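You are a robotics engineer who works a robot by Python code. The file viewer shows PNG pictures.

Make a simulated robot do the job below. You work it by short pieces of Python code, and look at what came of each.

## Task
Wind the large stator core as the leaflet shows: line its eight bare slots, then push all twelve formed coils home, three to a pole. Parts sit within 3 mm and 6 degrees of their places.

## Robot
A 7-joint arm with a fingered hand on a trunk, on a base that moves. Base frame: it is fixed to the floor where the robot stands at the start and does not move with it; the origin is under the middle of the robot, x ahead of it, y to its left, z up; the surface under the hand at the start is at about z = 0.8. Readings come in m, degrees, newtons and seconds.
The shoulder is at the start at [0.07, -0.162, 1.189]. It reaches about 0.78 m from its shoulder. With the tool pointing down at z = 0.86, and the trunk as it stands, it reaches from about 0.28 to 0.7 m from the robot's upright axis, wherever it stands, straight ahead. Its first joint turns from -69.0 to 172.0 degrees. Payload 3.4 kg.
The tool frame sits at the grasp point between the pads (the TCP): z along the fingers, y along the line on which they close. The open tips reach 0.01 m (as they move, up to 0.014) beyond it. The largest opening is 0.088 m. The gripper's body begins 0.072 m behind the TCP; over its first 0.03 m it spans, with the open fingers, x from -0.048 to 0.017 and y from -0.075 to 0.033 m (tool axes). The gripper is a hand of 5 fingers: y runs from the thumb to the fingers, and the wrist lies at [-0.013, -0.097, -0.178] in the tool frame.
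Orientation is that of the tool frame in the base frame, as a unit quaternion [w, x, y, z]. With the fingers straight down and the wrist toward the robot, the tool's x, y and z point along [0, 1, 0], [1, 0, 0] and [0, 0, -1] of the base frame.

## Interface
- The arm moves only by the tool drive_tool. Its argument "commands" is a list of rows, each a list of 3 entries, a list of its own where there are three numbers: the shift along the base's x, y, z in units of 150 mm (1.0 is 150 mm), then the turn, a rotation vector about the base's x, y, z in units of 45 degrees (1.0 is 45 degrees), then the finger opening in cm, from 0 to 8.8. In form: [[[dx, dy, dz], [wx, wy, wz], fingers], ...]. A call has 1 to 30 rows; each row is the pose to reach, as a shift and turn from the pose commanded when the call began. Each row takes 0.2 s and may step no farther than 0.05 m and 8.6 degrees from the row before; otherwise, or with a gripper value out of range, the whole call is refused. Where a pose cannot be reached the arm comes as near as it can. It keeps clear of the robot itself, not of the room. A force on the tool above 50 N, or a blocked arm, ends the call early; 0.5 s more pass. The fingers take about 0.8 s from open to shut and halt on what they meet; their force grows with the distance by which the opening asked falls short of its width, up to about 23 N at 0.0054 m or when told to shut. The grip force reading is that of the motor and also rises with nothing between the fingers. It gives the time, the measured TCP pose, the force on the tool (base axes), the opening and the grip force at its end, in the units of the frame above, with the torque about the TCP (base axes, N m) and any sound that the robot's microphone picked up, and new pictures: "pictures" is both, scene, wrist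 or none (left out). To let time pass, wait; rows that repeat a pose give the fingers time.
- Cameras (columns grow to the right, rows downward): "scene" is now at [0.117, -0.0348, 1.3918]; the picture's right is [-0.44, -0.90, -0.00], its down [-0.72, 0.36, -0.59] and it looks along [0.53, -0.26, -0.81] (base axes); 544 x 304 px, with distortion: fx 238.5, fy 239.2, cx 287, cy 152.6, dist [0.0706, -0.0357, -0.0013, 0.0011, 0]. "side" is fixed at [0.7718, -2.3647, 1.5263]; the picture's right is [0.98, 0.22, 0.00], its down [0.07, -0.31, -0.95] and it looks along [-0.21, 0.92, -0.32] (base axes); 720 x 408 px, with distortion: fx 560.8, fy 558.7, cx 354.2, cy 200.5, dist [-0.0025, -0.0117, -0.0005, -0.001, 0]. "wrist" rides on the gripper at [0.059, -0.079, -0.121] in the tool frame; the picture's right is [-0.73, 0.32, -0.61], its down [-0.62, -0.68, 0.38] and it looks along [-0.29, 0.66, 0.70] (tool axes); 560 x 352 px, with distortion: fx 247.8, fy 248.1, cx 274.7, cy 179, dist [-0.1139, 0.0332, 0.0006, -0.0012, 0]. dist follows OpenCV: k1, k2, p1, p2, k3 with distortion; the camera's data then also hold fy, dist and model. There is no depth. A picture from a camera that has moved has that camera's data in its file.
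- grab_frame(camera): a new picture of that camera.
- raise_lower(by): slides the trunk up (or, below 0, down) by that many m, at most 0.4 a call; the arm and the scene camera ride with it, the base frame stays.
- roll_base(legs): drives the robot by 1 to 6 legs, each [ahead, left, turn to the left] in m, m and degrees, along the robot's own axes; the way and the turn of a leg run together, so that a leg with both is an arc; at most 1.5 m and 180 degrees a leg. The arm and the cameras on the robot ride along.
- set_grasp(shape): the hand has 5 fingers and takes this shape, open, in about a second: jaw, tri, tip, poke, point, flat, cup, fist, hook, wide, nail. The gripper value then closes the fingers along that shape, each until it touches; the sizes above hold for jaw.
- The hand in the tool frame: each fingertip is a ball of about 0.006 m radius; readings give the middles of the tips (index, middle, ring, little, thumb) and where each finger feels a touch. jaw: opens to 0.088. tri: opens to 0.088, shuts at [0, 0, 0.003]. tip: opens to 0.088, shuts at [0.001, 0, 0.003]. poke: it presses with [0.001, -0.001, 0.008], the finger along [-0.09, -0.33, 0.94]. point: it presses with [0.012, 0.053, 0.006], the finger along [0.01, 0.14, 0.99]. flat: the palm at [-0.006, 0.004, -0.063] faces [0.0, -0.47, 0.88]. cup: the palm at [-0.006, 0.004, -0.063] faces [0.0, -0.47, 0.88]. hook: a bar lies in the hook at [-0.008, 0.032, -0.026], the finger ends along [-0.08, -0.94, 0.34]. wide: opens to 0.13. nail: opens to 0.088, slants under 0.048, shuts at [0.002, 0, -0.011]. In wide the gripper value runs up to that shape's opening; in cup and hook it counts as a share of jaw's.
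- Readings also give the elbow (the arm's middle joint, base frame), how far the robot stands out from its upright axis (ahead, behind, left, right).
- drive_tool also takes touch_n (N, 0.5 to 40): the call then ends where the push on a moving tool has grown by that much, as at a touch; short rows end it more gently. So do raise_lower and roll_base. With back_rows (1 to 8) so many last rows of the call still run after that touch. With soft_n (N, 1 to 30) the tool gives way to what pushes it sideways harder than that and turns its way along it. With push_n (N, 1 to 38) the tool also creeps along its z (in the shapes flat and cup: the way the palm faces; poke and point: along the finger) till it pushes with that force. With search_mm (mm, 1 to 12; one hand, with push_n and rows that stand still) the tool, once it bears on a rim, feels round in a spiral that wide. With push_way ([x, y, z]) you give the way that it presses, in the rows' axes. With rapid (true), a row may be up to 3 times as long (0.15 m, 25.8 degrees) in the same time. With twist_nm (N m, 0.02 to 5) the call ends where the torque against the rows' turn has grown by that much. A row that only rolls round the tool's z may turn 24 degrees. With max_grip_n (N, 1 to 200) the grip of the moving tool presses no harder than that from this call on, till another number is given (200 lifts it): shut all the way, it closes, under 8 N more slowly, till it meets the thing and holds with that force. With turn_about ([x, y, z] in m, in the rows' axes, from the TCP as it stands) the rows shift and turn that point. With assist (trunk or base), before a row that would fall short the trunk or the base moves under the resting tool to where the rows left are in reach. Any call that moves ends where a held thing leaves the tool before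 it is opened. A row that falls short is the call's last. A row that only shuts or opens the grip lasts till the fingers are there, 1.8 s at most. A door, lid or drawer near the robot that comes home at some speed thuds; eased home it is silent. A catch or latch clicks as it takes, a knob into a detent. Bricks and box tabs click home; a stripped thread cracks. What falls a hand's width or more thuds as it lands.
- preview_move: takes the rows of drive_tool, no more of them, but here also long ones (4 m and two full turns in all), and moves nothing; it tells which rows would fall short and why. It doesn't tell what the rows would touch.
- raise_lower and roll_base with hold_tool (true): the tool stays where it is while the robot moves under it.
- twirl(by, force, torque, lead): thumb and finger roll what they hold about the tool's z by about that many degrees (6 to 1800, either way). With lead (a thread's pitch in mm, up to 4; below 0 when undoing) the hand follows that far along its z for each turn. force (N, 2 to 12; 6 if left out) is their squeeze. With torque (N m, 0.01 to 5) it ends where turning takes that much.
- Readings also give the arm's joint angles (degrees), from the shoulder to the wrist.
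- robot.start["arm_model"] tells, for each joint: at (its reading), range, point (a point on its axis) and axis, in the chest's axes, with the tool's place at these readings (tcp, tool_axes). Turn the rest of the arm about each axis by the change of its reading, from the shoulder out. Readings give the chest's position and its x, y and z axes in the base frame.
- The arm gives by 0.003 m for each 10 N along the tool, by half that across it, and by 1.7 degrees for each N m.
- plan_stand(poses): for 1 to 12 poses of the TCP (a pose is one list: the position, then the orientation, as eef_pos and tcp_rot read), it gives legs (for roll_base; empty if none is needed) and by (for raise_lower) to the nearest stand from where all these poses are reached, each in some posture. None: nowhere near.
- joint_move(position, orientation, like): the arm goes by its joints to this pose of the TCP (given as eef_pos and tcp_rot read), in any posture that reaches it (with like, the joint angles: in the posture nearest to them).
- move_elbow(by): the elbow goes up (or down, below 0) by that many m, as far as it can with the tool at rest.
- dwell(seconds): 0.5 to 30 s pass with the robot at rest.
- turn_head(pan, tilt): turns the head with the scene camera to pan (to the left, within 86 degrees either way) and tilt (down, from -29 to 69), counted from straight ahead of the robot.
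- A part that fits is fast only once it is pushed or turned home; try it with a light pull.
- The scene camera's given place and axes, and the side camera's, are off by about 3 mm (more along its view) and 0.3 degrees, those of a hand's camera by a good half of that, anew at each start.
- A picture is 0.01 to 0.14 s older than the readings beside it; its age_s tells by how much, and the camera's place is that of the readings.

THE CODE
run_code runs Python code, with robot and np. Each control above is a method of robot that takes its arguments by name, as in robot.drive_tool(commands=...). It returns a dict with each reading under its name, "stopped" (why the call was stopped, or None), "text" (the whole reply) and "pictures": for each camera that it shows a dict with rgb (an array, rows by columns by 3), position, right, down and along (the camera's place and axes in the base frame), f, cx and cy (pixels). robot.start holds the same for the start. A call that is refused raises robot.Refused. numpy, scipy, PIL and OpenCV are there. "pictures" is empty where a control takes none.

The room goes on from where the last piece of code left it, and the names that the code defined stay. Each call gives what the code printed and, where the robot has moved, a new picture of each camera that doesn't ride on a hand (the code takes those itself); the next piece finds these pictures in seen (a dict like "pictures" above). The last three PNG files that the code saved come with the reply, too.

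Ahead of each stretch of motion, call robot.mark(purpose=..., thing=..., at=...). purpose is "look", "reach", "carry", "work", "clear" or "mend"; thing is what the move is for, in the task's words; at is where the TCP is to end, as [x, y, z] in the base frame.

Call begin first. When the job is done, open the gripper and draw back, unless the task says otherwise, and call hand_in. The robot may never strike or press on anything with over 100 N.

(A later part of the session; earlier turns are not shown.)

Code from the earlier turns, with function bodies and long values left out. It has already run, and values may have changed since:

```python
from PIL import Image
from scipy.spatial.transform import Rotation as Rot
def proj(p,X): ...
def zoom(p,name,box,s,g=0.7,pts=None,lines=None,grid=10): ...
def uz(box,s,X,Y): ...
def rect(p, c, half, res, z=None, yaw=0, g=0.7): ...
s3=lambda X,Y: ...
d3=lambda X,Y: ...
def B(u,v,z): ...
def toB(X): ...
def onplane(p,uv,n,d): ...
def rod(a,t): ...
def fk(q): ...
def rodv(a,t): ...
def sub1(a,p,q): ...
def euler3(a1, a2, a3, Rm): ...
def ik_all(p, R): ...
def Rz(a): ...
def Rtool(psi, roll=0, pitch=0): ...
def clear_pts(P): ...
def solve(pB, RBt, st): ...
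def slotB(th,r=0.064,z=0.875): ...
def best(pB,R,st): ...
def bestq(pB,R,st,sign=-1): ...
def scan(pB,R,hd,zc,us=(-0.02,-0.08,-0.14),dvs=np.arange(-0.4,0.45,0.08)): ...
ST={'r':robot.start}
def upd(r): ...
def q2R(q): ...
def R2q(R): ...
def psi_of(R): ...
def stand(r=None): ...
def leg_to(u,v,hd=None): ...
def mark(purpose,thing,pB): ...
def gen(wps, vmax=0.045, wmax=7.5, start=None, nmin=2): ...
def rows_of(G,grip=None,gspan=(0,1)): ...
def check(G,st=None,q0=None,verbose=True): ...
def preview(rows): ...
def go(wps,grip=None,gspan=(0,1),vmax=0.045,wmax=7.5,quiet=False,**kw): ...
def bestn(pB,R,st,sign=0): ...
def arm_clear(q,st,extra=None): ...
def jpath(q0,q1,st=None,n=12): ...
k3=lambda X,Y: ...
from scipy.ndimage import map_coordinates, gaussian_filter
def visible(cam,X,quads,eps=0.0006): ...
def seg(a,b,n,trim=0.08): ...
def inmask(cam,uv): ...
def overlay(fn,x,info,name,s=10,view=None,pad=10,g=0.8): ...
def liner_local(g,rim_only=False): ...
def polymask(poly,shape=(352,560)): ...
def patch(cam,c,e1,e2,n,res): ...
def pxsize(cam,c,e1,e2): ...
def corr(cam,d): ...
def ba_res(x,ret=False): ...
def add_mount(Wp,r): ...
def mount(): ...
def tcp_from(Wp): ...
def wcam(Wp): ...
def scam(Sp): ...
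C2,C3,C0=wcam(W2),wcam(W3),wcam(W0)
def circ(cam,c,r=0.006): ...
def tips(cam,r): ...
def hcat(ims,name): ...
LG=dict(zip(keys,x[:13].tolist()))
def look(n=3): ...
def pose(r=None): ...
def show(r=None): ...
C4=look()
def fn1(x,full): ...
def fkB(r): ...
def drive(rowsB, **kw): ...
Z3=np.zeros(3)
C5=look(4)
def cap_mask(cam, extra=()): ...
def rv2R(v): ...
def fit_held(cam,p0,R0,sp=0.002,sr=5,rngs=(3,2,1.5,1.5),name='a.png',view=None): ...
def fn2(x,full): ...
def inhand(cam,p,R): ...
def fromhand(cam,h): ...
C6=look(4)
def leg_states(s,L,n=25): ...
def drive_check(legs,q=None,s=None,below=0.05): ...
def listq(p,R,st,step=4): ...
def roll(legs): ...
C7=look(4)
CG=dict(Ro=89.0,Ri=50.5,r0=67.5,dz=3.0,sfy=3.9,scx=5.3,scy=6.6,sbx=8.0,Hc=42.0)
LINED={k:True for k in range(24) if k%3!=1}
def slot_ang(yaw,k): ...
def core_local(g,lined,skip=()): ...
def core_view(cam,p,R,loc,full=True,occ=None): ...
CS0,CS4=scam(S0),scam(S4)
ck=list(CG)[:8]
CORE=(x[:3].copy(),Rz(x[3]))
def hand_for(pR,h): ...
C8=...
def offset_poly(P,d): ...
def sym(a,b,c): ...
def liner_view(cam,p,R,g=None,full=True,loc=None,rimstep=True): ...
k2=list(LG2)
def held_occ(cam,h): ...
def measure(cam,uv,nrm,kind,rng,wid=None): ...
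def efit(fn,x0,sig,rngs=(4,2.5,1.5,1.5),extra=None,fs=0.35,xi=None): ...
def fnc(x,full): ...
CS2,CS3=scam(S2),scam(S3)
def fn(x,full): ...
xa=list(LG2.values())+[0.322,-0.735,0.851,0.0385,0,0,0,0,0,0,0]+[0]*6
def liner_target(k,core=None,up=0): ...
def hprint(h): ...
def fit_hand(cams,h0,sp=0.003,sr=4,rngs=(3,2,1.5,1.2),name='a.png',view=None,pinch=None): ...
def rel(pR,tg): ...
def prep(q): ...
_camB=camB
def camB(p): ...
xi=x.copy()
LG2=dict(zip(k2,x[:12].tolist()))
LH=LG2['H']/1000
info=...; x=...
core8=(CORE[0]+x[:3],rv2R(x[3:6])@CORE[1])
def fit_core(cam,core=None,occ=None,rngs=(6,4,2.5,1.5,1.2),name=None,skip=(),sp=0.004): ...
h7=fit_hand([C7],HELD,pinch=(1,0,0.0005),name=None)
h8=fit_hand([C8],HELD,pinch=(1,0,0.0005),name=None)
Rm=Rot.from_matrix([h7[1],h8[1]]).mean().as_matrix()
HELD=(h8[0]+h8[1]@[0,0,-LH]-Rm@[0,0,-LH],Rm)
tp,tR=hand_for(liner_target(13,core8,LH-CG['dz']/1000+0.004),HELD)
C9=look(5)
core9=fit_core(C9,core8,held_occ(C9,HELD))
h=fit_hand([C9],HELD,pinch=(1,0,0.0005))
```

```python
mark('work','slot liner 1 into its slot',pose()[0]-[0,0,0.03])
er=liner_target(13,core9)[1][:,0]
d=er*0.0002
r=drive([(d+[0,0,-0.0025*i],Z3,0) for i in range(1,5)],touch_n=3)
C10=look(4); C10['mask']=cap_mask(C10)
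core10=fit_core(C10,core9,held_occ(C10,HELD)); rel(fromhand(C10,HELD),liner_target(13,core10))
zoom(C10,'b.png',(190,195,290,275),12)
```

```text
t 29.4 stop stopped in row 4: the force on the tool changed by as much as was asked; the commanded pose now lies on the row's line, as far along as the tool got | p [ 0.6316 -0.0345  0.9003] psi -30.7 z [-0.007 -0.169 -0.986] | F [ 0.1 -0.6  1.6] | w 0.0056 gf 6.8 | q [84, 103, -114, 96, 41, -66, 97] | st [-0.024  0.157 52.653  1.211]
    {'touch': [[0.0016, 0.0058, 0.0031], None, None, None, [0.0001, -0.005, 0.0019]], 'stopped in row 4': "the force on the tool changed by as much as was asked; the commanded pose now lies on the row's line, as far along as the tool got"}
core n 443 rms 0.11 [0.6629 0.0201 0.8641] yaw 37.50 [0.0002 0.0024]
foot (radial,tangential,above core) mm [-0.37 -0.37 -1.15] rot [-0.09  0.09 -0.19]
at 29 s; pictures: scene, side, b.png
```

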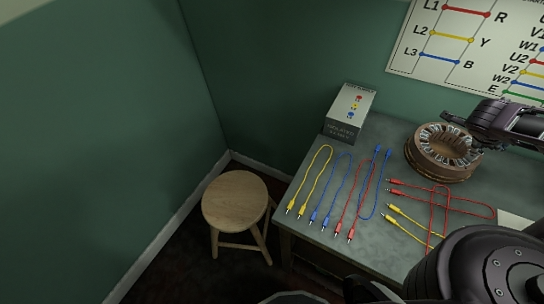

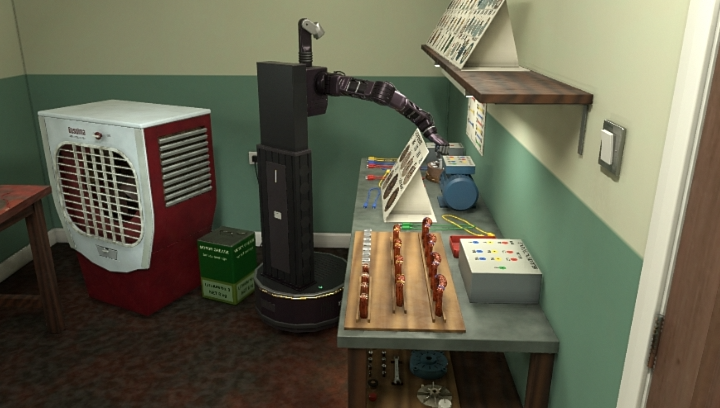

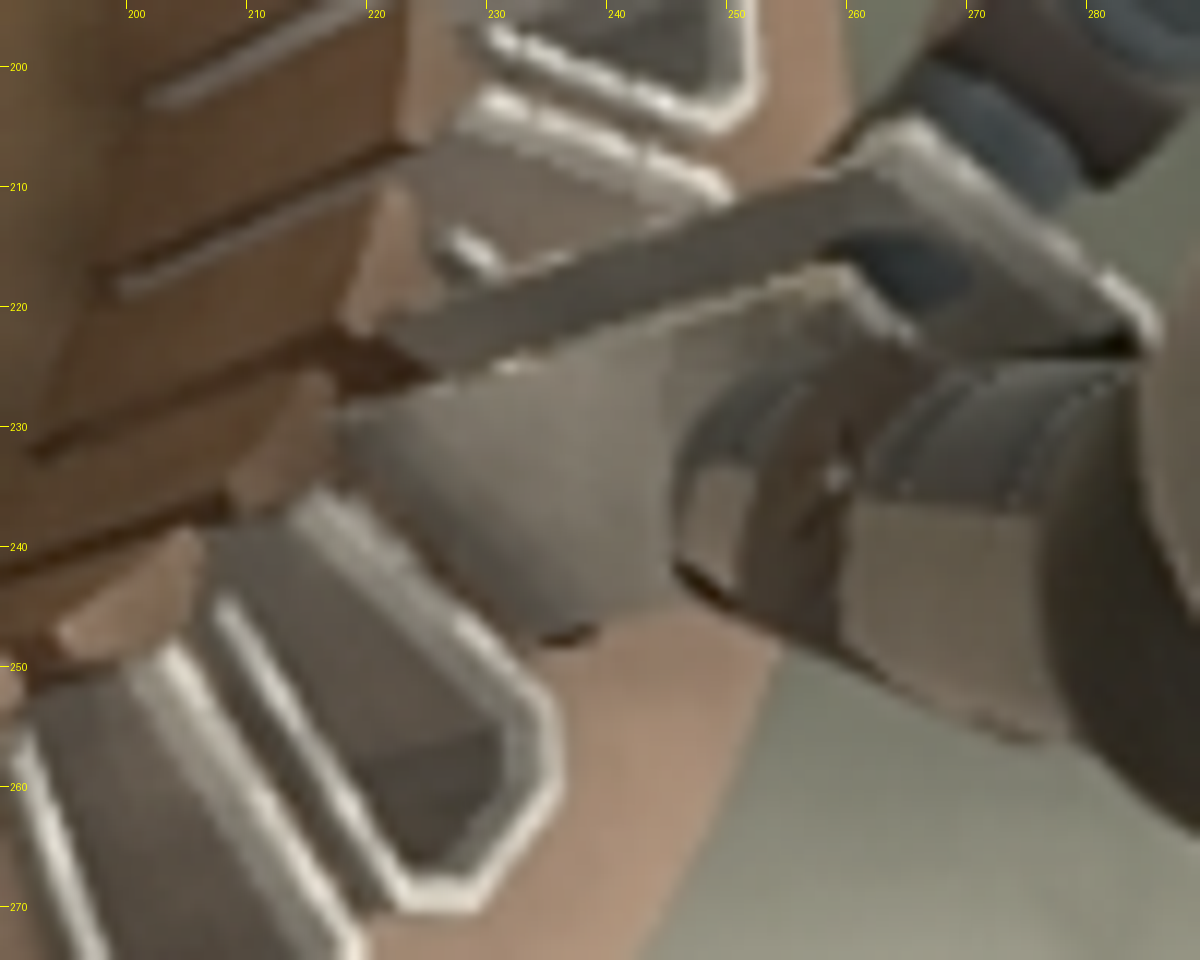

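```python
def slot_outline(k,core,dz=0):
    P=sym((-13.9,CG['sfy']),(5.3,CG['scy']),(CG['sbx'],4.0)); R=core[1]@Rz(7.5+15*k)
    return (np.c_[P+[CG['r0'],0],np.full(6,dz)]/1000)@R.T+core[0]
def foot_outline(pR,z=None):
    g=LG2; P=sym((g['wfx'],g['wfy']),(g['wcx'],g['wcy']),(g['wbx'],g['wby']))
    return (np.c_[P,np.full(6,-g['H'] if z is None else z)]/1000)@pR[1].T+pR[0]
h=fit_hand([C10],HELD,pinch=(1,0,0.0005),name=None); rel(fromhand(C10,h),liner_target(13,core10))
i1=zoom(C10,None,(208,212,250,256),20,g=0.5,grid=5)
i2=zoom(C10,None,(208,212,250,256),20,g=0.5,grid=5,lines=[(proj(C10,slot_outline(13,core10)),(255,255,0)),(proj(C10,foot_outline(fromhand(C10,h))),(0,255,255))])
hcat([i1,i2],'a.png')
Image.fromarray(rect(C8,core8[0]+Rz(37.5+7.5+150)@[0.064,0,0],0.02,0.00004,yaw=37.5+7.5+150)).save('b.png')
```

```text
n 58 rms 0.25 sd [0.33 0.45 0.58] [0.52 0.55 0.94] top in tool [-6.62  0.5  -3.88] bottom [ 2.56 -4.66 37.83] axis [-0.213  0.12  -0.97 ] out [-0.976 -0.065  0.207]
foot (radial,tangential,above core) mm [-0.61 -1.39 -1.94] rot [-2.37  3.89 -4.1 ]
at 29 s; pictures: a.png, b.png
```

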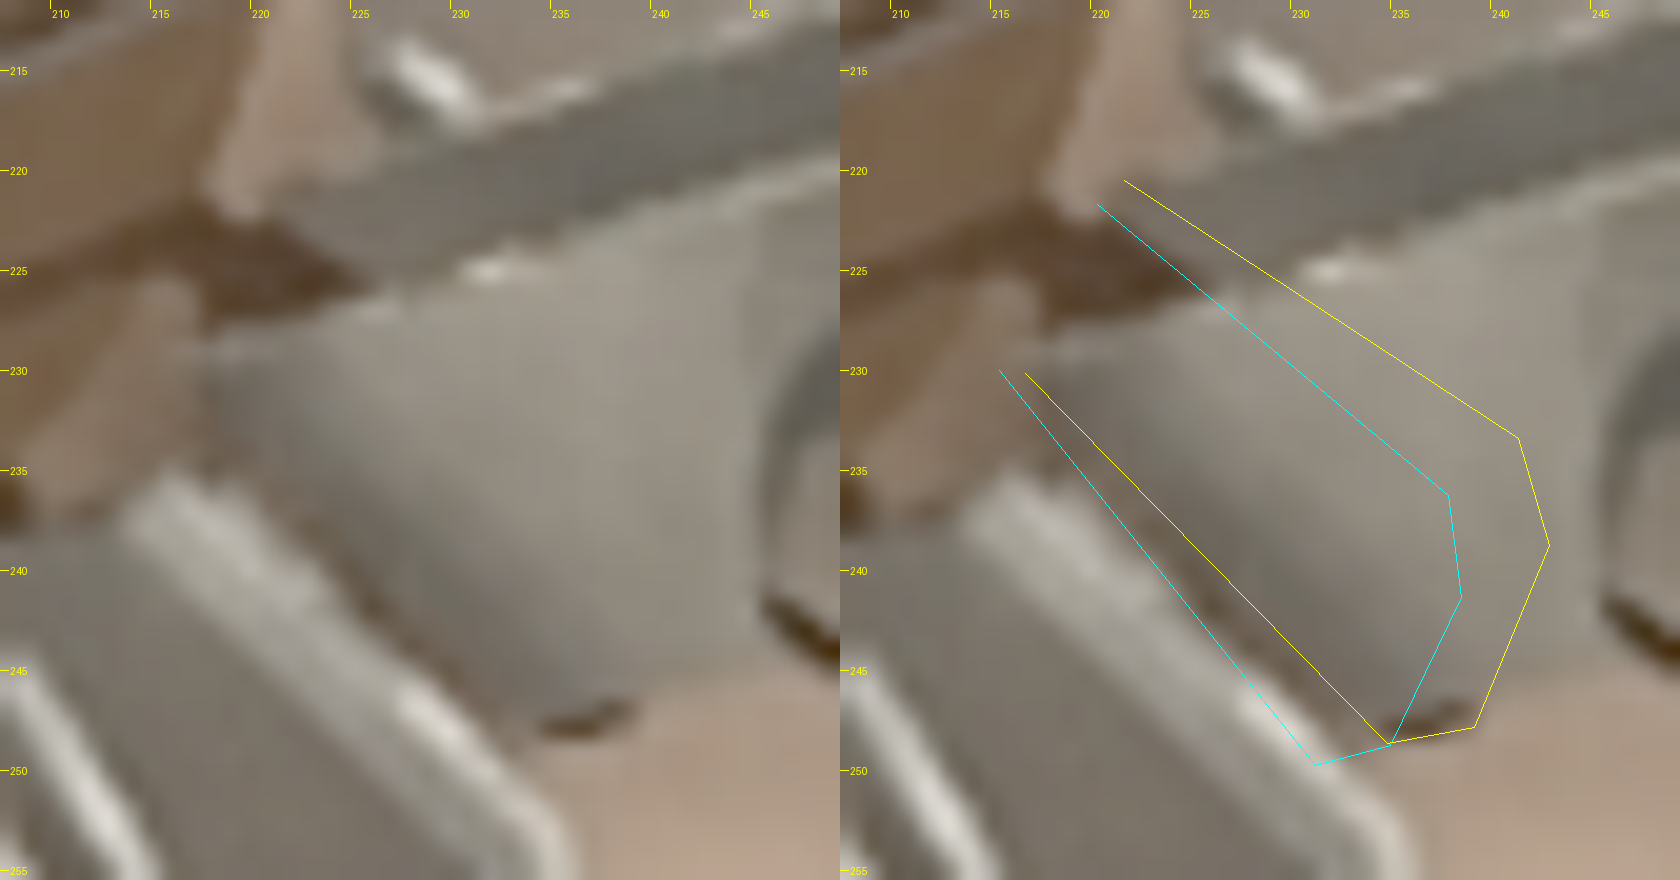

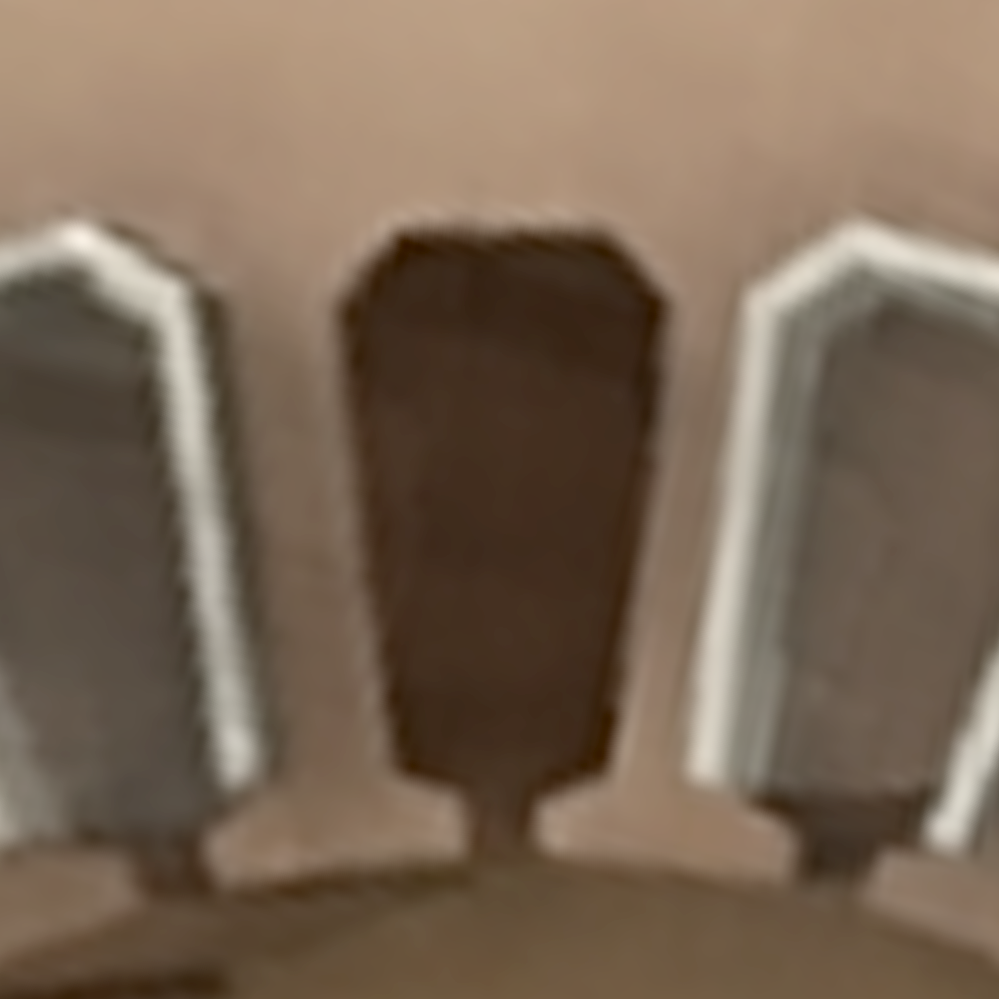

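```python
Rk=liner_target(13,core10)[1]; er,et=Rk[:,0],Rk[:,1]
d=er*0.0008+et*0.0004
r=drive([(d*0.3+[0,0,0.0015],Z3,0),(d+[0,0,0.002],Z3,0)])
C11=look(5); C11['mask']=cap_mask(C11)
core11=fit_core(C11,core10,held_occ(C11,HELD)); rel(fromhand(C11,HELD),liner_target(13,core11))
h=fit_hand([C11],HELD,pinch=(1,0,0.0005),name='b.png'); rel(fromhand(C11,h),liner_target(13,core11))
def slot_outline(k,core,dz=0):
    P=sym((-13.2,4.38),(5.3,CG['scy']),(CG['sbx'],4.0)); R=core[1]@Rz(7.5+15*k)
    return (np.c_[P+[CG['r0'],0],np.full(6,dz)]/1000)@R.T+core[0]
i1=zoom(C11,None,(208,212,250,256),18,g=0.5,grid=5)
i2=zoom(C11,None,(208,212,250,256),18,g=0.5,grid=5,lines=[(proj(C11,slot_outline(13,core11)),(255,255,0)),(proj(C11,foot_outline(fromhand(C11,h))),(0,255,255))])
hcat([i1,i2],'a.png')
```

```text
t 30.1 stop None | p [ 0.6314 -0.0345  0.9015] psi -30.8 z [-0.008 -0.168 -0.986] | F [-0.8  0.6  0.5] | w 0.0056 gf 7.5 | q [84, 103, -114, 96, 41, -66, 97] | st [-0.024  0.157 52.659  1.211]
    {'touch': [[0.0009, 0.006, 0.0033], None, None, None, [-0.0001, -0.0055, 0.0022]]}
core n 441 rms 0.11 [0.6624 0.0199 0.864 ] yaw 37.44 [0.001  0.0018]
foot (radial,tangential,above core) mm [-0.72 -0.2   0.05] rot [-0.13  0.12 -0.17]
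n 60 rms 0.25 sd [0.34 0.45 0.58] [0.47 0.52 0.96] top in tool [-5.77  0.9  -3.62] bottom [ 2.59 -5.44 38.09] axis [-0.195  0.148 -0.97 ] out [-0.981 -0.024  0.193]
foot (radial,tangential,above core) mm [-0.98 -1.98 -1.06] rot [-3.92  2.89 -1.79]
at 30 s; pictures: scene, side, b.png, a.png
```

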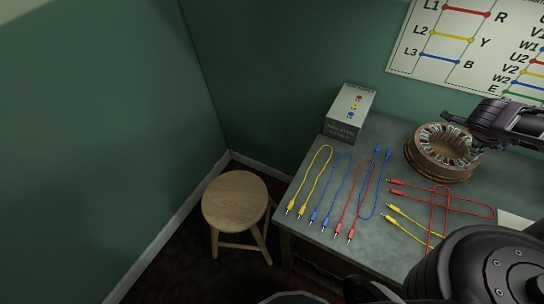

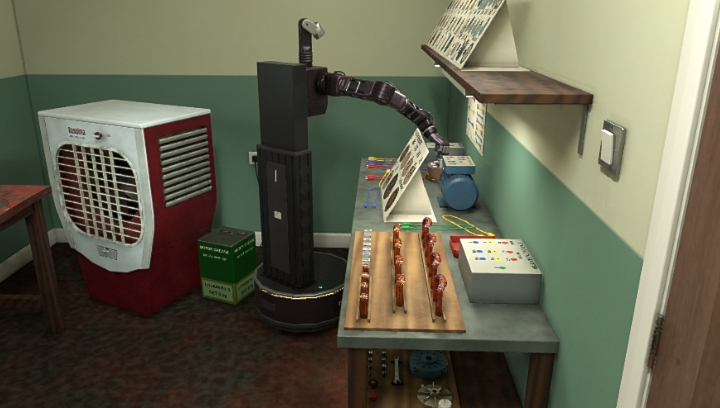

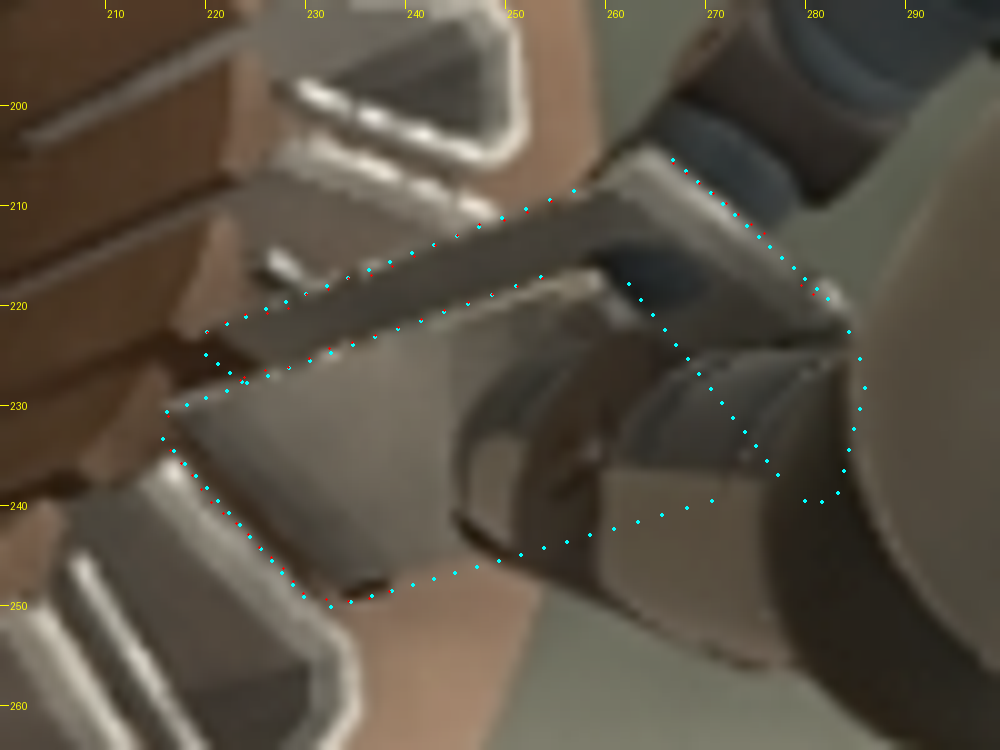

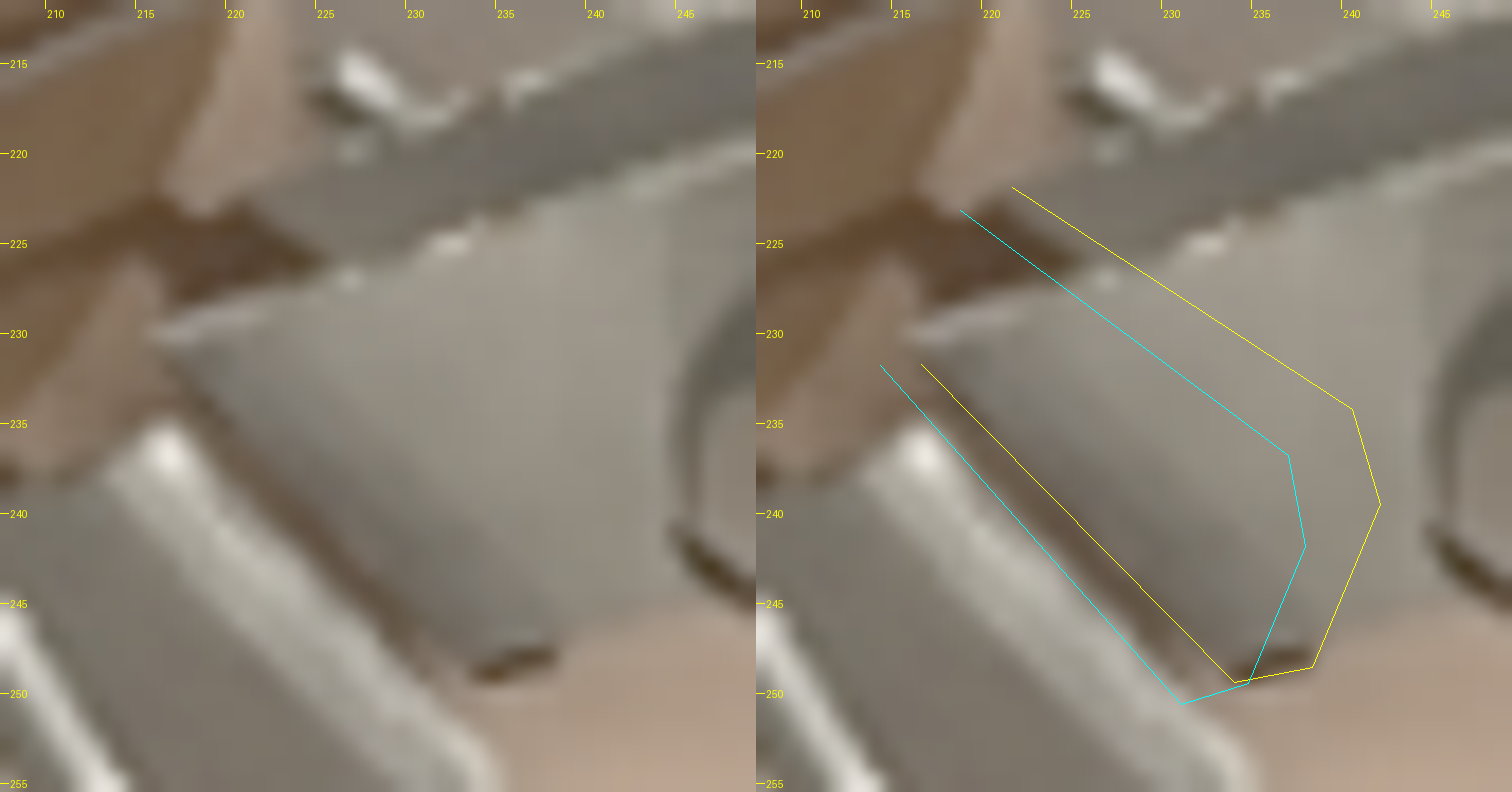

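```python
d=er*0.0011+et*0.0003
r=drive([(d+[0,0,0.0008],Z3,0),(d+[0,0,-0.001],Z3,0),(d+[0,0,-0.003],Z3,0),(d+[0,0,-0.0055],Z3,0),(d+[0,0,-0.008],Z3,0)],touch_n=3)
C12=look(4); C12['mask']=cap_mask(C12)
core12=fit_core(C12,core11,held_occ(C12,HELD)); rel(fromhand(C12,HELD),liner_target(13,core12))
zoom(C12,'a.png',(200,195,295,265),12,g=0.6,lines=[(proj(C12,slot_outline(13,core12)),(255,255,0))])
```

```text
t 31.6 stop stopped in row 5: the force on the tool changed by as much as was asked; the commanded pose now lies on the row's line, as far along as the tool got | p [ 0.632  -0.0351  0.8991] psi -30.9 z [-0.008 -0.169 -0.986] | F [0.3 0.7 2.9] | w 0.0057 gf 7.0 | q [84, 103, -114, 95, 41, -66, 97] | st [-0.024  0.157 52.653  1.211]
    {'touch': [[0.0009, 0.0047, 0.0031], None, None, None, [0.0012, -0.0055, 0.0021]], 'stopped in row 5': "the force on the tool changed by as much as was asked; the commanded pose now lies on the row's line, as far along as the tool got"}
core n 442 rms 0.11 [0.6628 0.0209 0.8629] yaw 37.38 [0.0016 0.0027]
foot (radial,tangential,above core) mm [ 0.46  0.85 -1.21] rot [-0.09  0.11 -0.19]
at 32 s; pictures: scene, side, a.png
```

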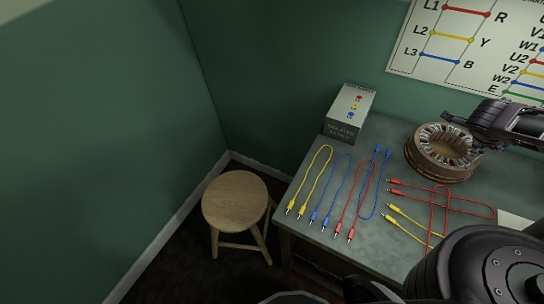

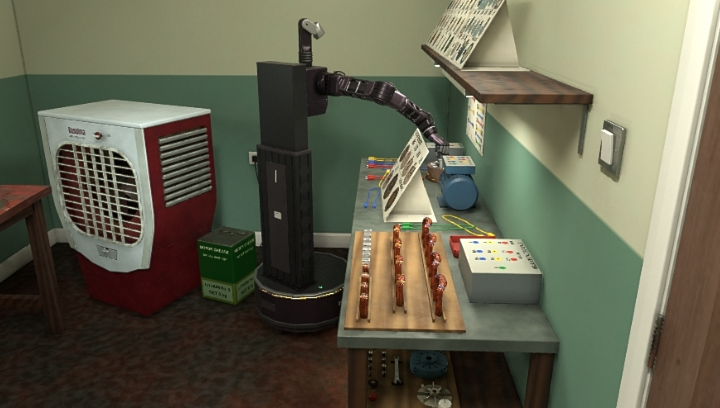

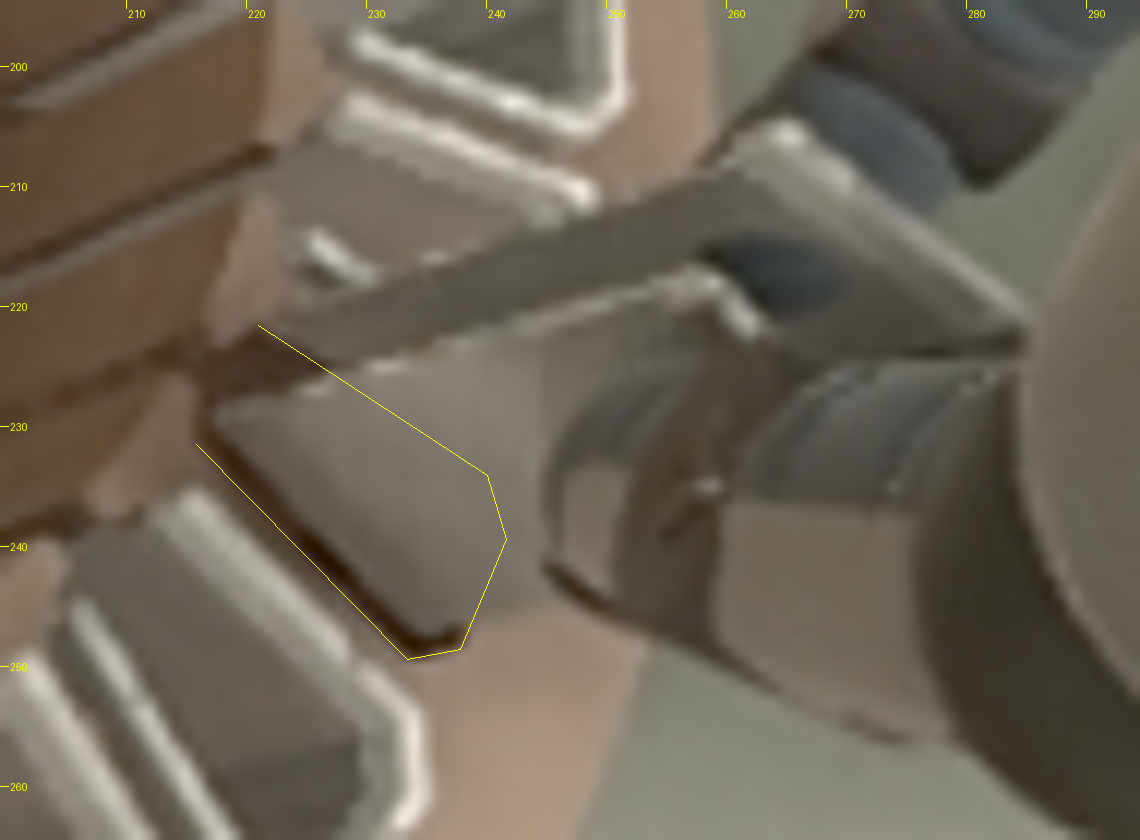

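```python
r=drive([(er*0.0001-et*0.0005,Z3,0),(er*0.0002-et*0.0010+[0,0,-0.0002],Z3,0),(er*0.0003-et*0.0015+[0,0,-0.0006],Z3,0)])
C13=look(4); C13['mask']=cap_mask(C13)
core13=fit_core(C13,core12,held_occ(C13,HELD)); rel(fromhand(C13,HELD),liner_target(13,core13))
zoom(C13,'a.png',(200,195,295,265),12,g=0.6,lines=[(proj(C13,slot_outline(13,core13)),(255,255,0))])
```

```text
t 32.4 stop None | p [ 0.6315 -0.0363  0.8999] psi -30.8 z [-0.005 -0.169 -0.986] | F [-0.3 -0.2  1.8] | w 0.0057 gf 7.2 | q [84, 103, -114, 96, 40, -66, 97] | st [-0.024  0.157 52.659  1.211]
    {'touch': [[0.0015, 0.0044, 0.0028], None, None, None, [0.0008, -0.0049, 0.0021]]}
core n 440 rms 0.11 [0.6637 0.0197 0.8639] yaw 37.44 [-0.001   0.0022]
foot (radial,tangential,above core) mm [ 1.16 -0.27 -1.34] rot [-0.06  0.13 -0.18]
at 32 s; pictures: scene, side, a.png
```

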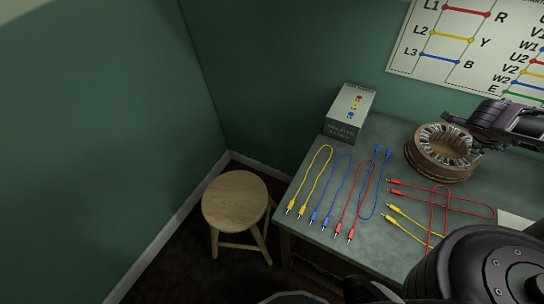

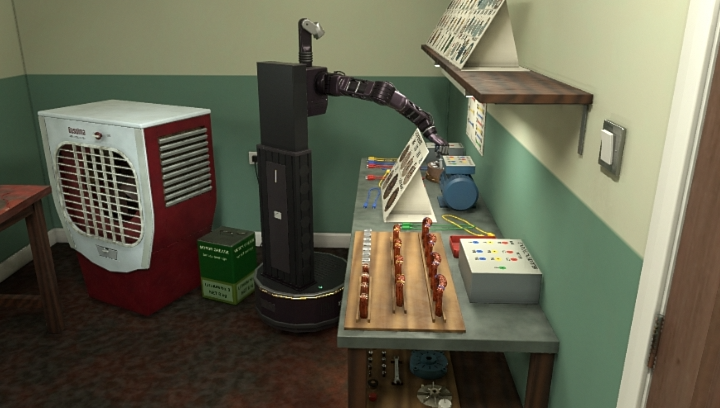

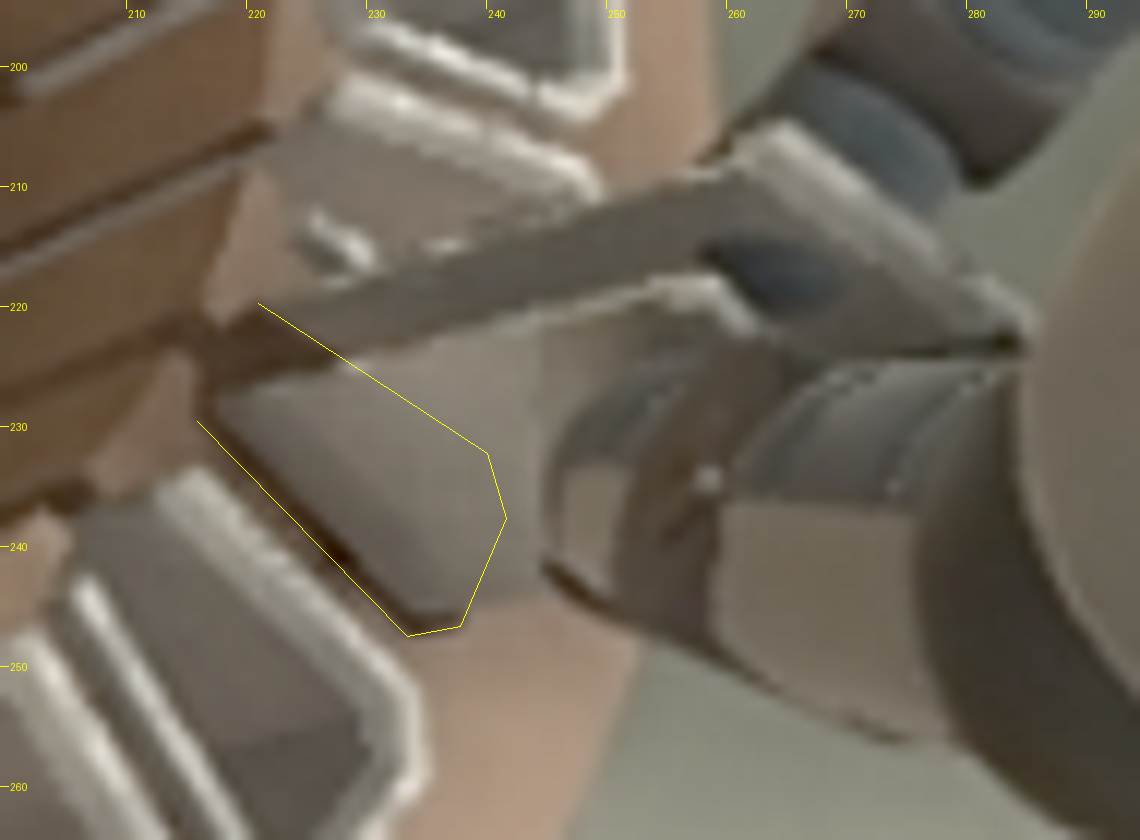

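```python
r=drive([(np.array([0,0,0.0012]),Z3,0),(-et*0.0003+[0,0,0.0022],Z3,0)])
C14=look(4); C14['mask']=cap_mask(C14)
core14=fit_core(C14,core13,held_occ(C14,HELD)); rel(fromhand(C14,HELD),liner_target(13,core14))
zoom(C14,'a.png',(200,195,295,265),12,g=0.6,lines=[(proj(C14,slot_outline(13,core14)),(255,255,0))])
```

```text
t 33.0 stop None | p [ 0.6314 -0.0365  0.9   ] psi -30.8 z [-0.006 -0.169 -0.986] | F [-0.6  0.7 -0.1] | w 0.0057 gf 7.3 | q [84, 103, -114, 96, 41, -66, 97] | st [-0.024  0.157 52.659  1.211]
    {'touch': [[0.0011, 0.0044, 0.0029], None, None, None, [0.001, -0.0049, 0.0019]]}
core n 438 rms 0.11 [0.6636 0.0196 0.8638] yaw 37.43 [-0.0006  0.0022]
foot (radial,tangential,above core) mm [ 1.32 -0.29 -1.19] rot [-0.08  0.08 -0.17]
at 33 s; pictures: scene, side, a.png
```

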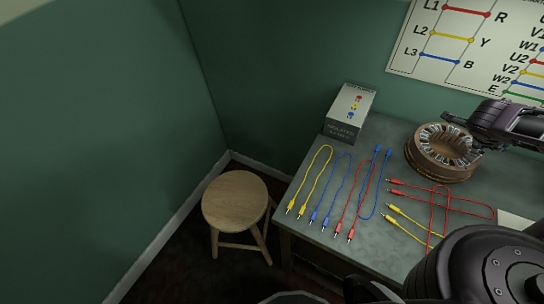

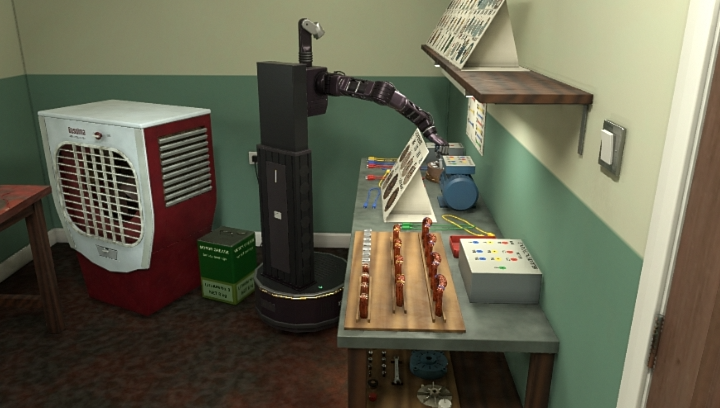

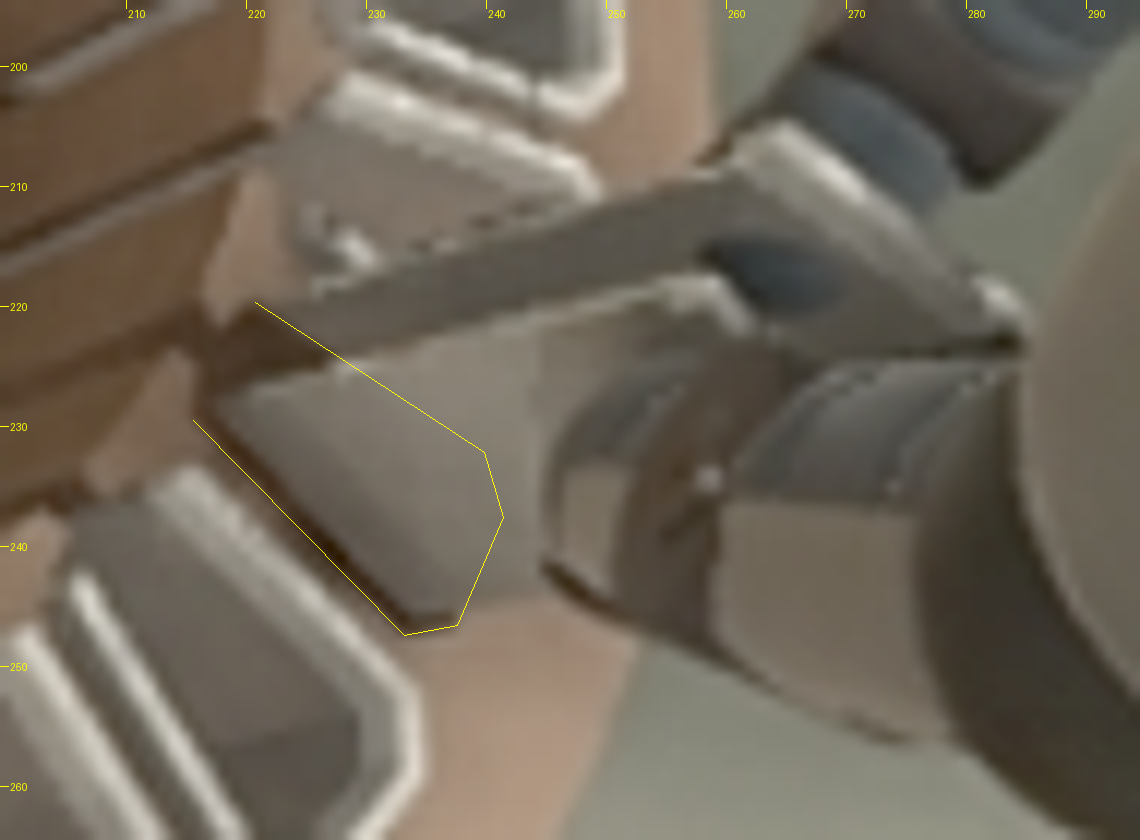

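```python
r=drive([(-et*a*0.001+[0,0,b*0.001],Z3,0) for a,b in ((0.45,0.2),(0.6,-0.8),(0.6,-2.2),(0.6,-4),(0.6,-6),(0.6,-8.5))],touch_n=3)
C15=look(4); C15['mask']=cap_mask(C15)
core15=fit_core(C15,core14,held_occ(C15,HELD)); rel(fromhand(C15,HELD),liner_target(13,core15))
zoom(C15,'a.png',(200,195,295,265),12,g=0.6,lines=[(proj(C15,slot_outline(13,core15)),(255,255,0))])
```

```text
t 34.6 stop None | p [ 0.6311 -0.034   0.8921] psi -30.8 z [-0.007 -0.166 -0.986] | F [ 0.3 -0.7  0.9] | w 0.0049 gf 6.8 | q [83, 102, -116, 95, 40, -65, 99] | st [-0.023  0.157 52.651  1.211]
    {'touch': [[0.0006, 0.006, 0.003], None, None, None, [0.0003, -0.0047, 0.0008]]}
core n 441 rms 0.11 [0.6634 0.0201 0.8639] yaw 37.48 [ 0.0011 -0.0001]
foot (radial,tangential,above core) mm [-0.44 -1.51 -9.08] rot [-0.08  0.11 -0.17]
at 35 s; pictures: scene, side, a.png
```

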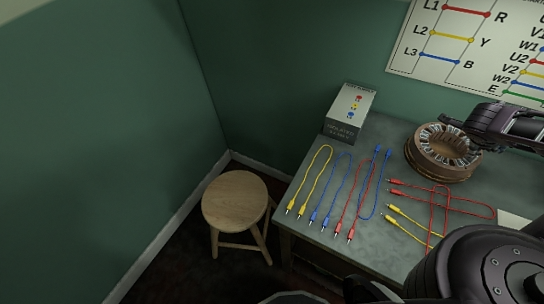

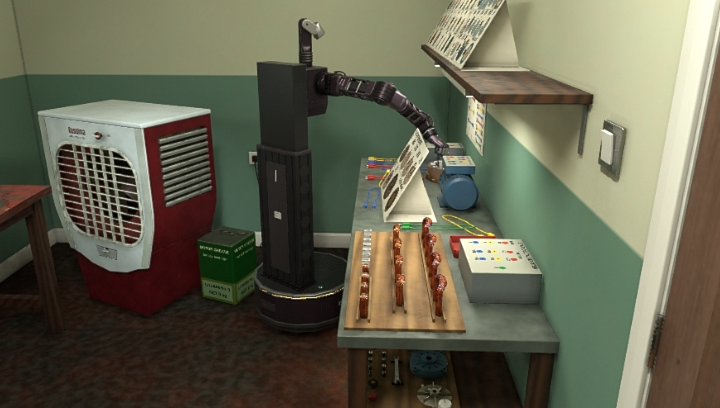

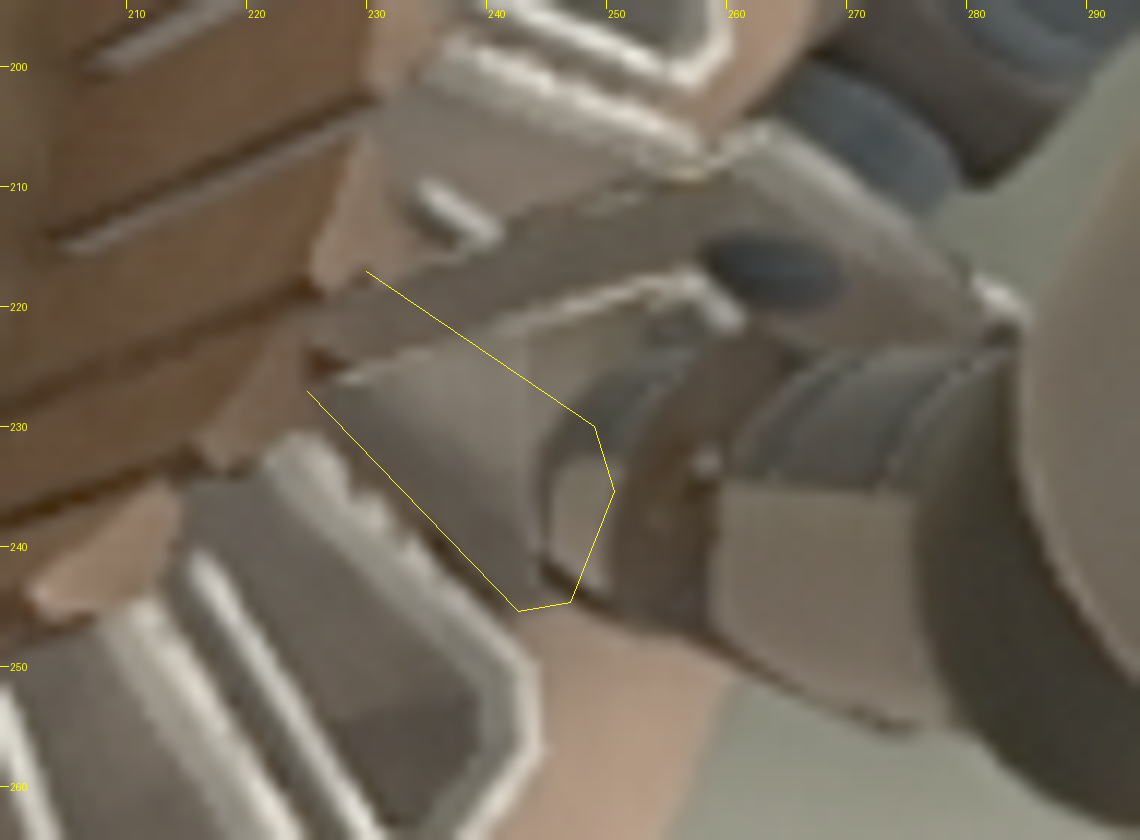

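```python
d=et*0.001+er*0.0005
r=drive([(d*min(1,i/2)+[0,0,-0.0035*i],Z3,0) for i in range(1,5)],touch_n=5)
C16=look(3); 
if r['stopped'] is None:
    r=drive([(Z3,Z3,2.0)])
C17=look(4); C17['mask']=cap_mask(C17)
core17=fit_core(C17,core15,held_occ(C17,HELD))
hcat([zoom(C16,None,(210,190,300,270),9,g=0.6),zoom(C17,None,(210,190,300,270),9,g=0.6,lines=[(proj(C17,slot_outline(13,core17)),(255,255,0))])],'a.png')
```

```text
t 35.8 stop None | p [ 0.6309 -0.0358  0.8784] psi -30.8 z [-0.006 -0.167 -0.986] | F [2.1 1.2 1.6] | w 0.0043 gf 6.8 | q [82, 101, -118, 94, 40, -62, 101] | st [-0.023  0.157 52.664  1.211]
    {'touch': [[0.001, 0.0063, 0.0024], None, None, None, [0.0007, -0.0045, 0.0028]]}
t 37.2 stop None | p [ 0.631  -0.0358  0.8799] psi -30.8 z [-0.007 -0.169 -0.986] | F [-0.3  0.2 -0.3] | w 0.0178 gf 0.0 | q [82, 101, -118, 94, 40, -62, 101] | st [-0.024  0.157 52.651  1.211]
    {'mean force': [0.79, 0.47, 0.74]}
core n 428 rms 0.12 [0.664  0.0211 0.8649] yaw 37.41 [-0.0003  0.0027]
at 37 s; pictures: scene, side, a.png
```

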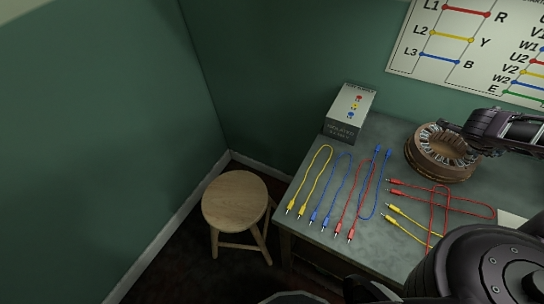

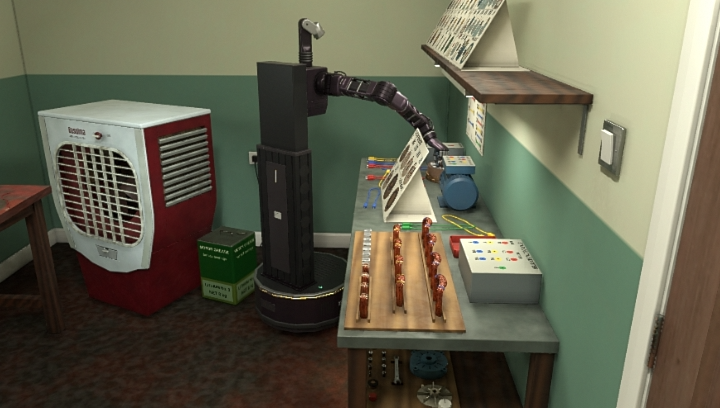

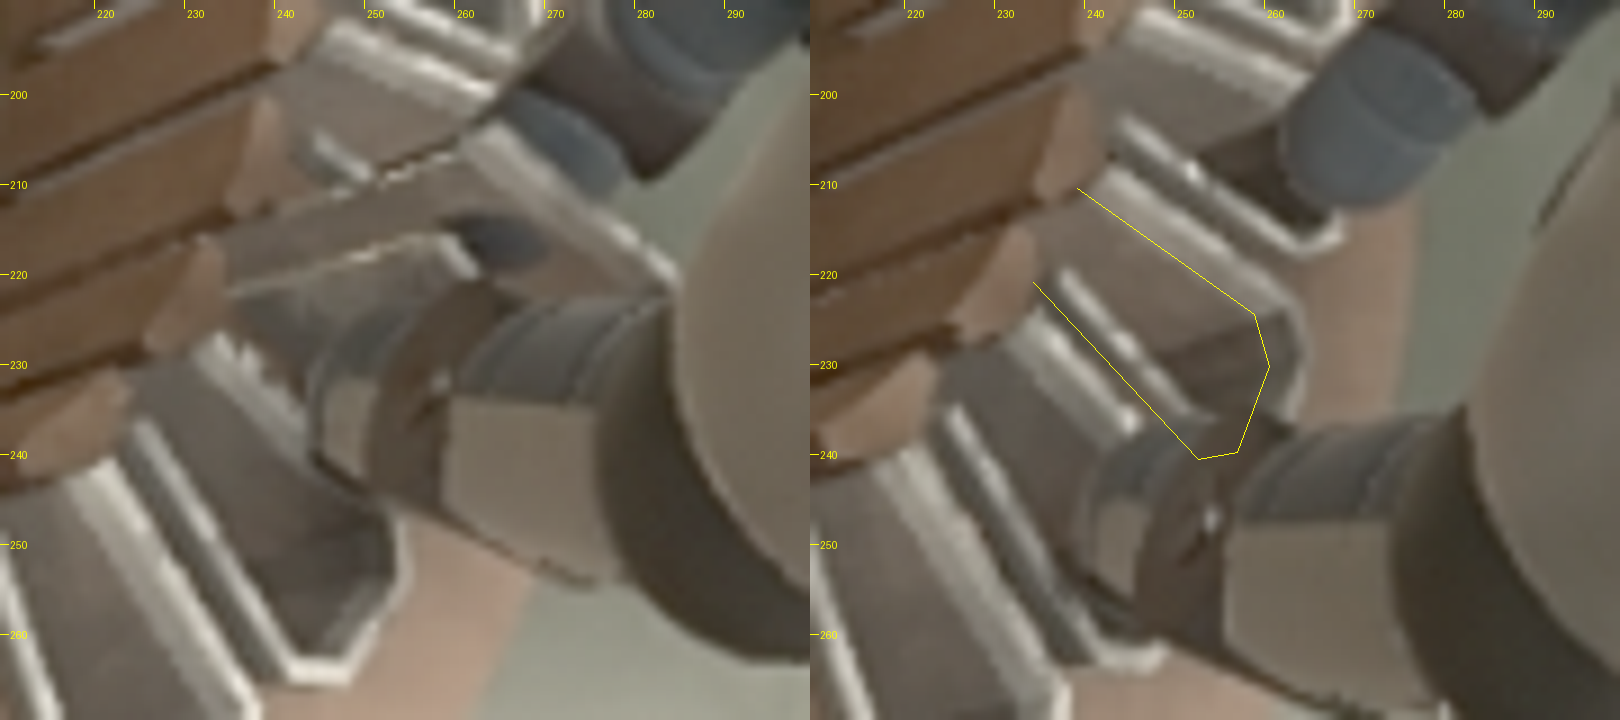

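```python
def liner_seat(cam,core,k,z0=0.0):
    lx,lt,lk,lid,lq=liner_local(LG,True); R=core[1]@Rz(7.5+15*k); o=core[0]+R@np.array([CG['r0'],0,CG['dz']])/1000
    def f(x,full):
        X=(lx+x)@R.T+o
        return [(cam,X,lt@R.T,lk,None,1.0)] if full else [(cam,X)]
    x,info=efit(f,[0,0,z0],[0.0002,0.0002,0.003],(2.5,1.5,1.2)); print('slot',k,'offset mm',(x*1000).round(2),'n',info['n'],'rms %.2f'%info['rms']); return x
for k in (12,13,14,11): liner_seat(C17,core17,k)
print(ST['r']['text'])
```

```text
slot 12 offset mm [-0.01 -0.01 -0.01] n 18 rms 0.17
slot 13 offset mm [ 0.05 -0.03  0.08] n 22 rms 0.13
slot 14 offset mm [-0.02  0.03 -0.  ] n 28 rms 0.09
slot 11 offset mm [ 0.06 -0.03 -0.03] n 34 rms 0.15
time_s: 37.2
eef_pos: [0.6263, 0.074, 0.878]
tcp_rot: [0.074, 0.822, 0.564, -0.037]
wrist_force: [-0.3, 0.2, -0.3]
mean force: [0.79, 0.47, 0.74]
wrist_torque: [-0.02, 0.01, -0.02]
gripper_width: 0.0178
finger_force: 0.0
shape: tip
fingertips: [[0.0006, 0.0167, 0.0037], [-0.0069, -0.0044, -0.0404], [-0.021, -0.005, -0.0476], [-0.0313, -0.0059, -0.0528], [0.0016, -0.0166, 0.0033]]
joint angles: [81.9, 100.6, -117.6, 93.7, 39.6, -62.5, 101.3]
elbow: [0.3826, -0.0278, 1.1996]
joints allow a turn about the tool's z of: [40.0, -50.0]
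trunk travel left (down, up): [-0.697, 0.243]
robot x, y, heading: [-0.0515, 0.151, 62.8]
stands out: [0.328, 0.261, 0.261, 0.672]
chest position: [-0.0504, 0.1504, 1.2108]
chest axes: [[0.4594, 0.8882, 0.0003], [-0.8882, 0.4594, 0.0028], [0.0023, -0.0016, 1.0]]
head pan, tilt: [-26.1, 53.7]
at 37 s; pictures: none, as the robot has not moved
```

```python
mark('work','slot liner 1, press it home',pose()[0]-[0,0,0.003])
d=er*0.002
r=drive([(d,Z3,0.3),(d+[0,0,-0.002],Z3,0.3),(d+[0,0,-0.004],Z3,0.3),(d+[0,0,-0.006],Z3,0.3),(d+[0,0,-0.008],Z3,0.3)],touch_n=7)
C18=look(3); C18['mask']=cap_mask(C18); LINED[13]=True
core18=fit_core(C18,core17); print(C18['tcp'][0]-core18[0])
zoom(C18,'a.png',(210,190,300,270),9,g=0.6)
```

```text
t 38.7 stop None | p [ 0.6308 -0.0352  0.8731] psi -30.7 z [-0.008 -0.168 -0.986] | F [-0.3  0.9  6.8] | w 0.003 gf 0.1 | q [81, 100, -119, 93, 39, -61, 102] | st [-0.025  0.158 52.659  1.211]
    {'touch': [None, None, None, None, [0.0008, -0.0038, 0.006]]}
core n 433 rms 0.12 [0.6643 0.0219 0.8634] yaw 37.47 [0.0027 0.0026]
[-0.0335 -0.0571  0.0097]
at 39 s; pictures: scene, side, a.png
```

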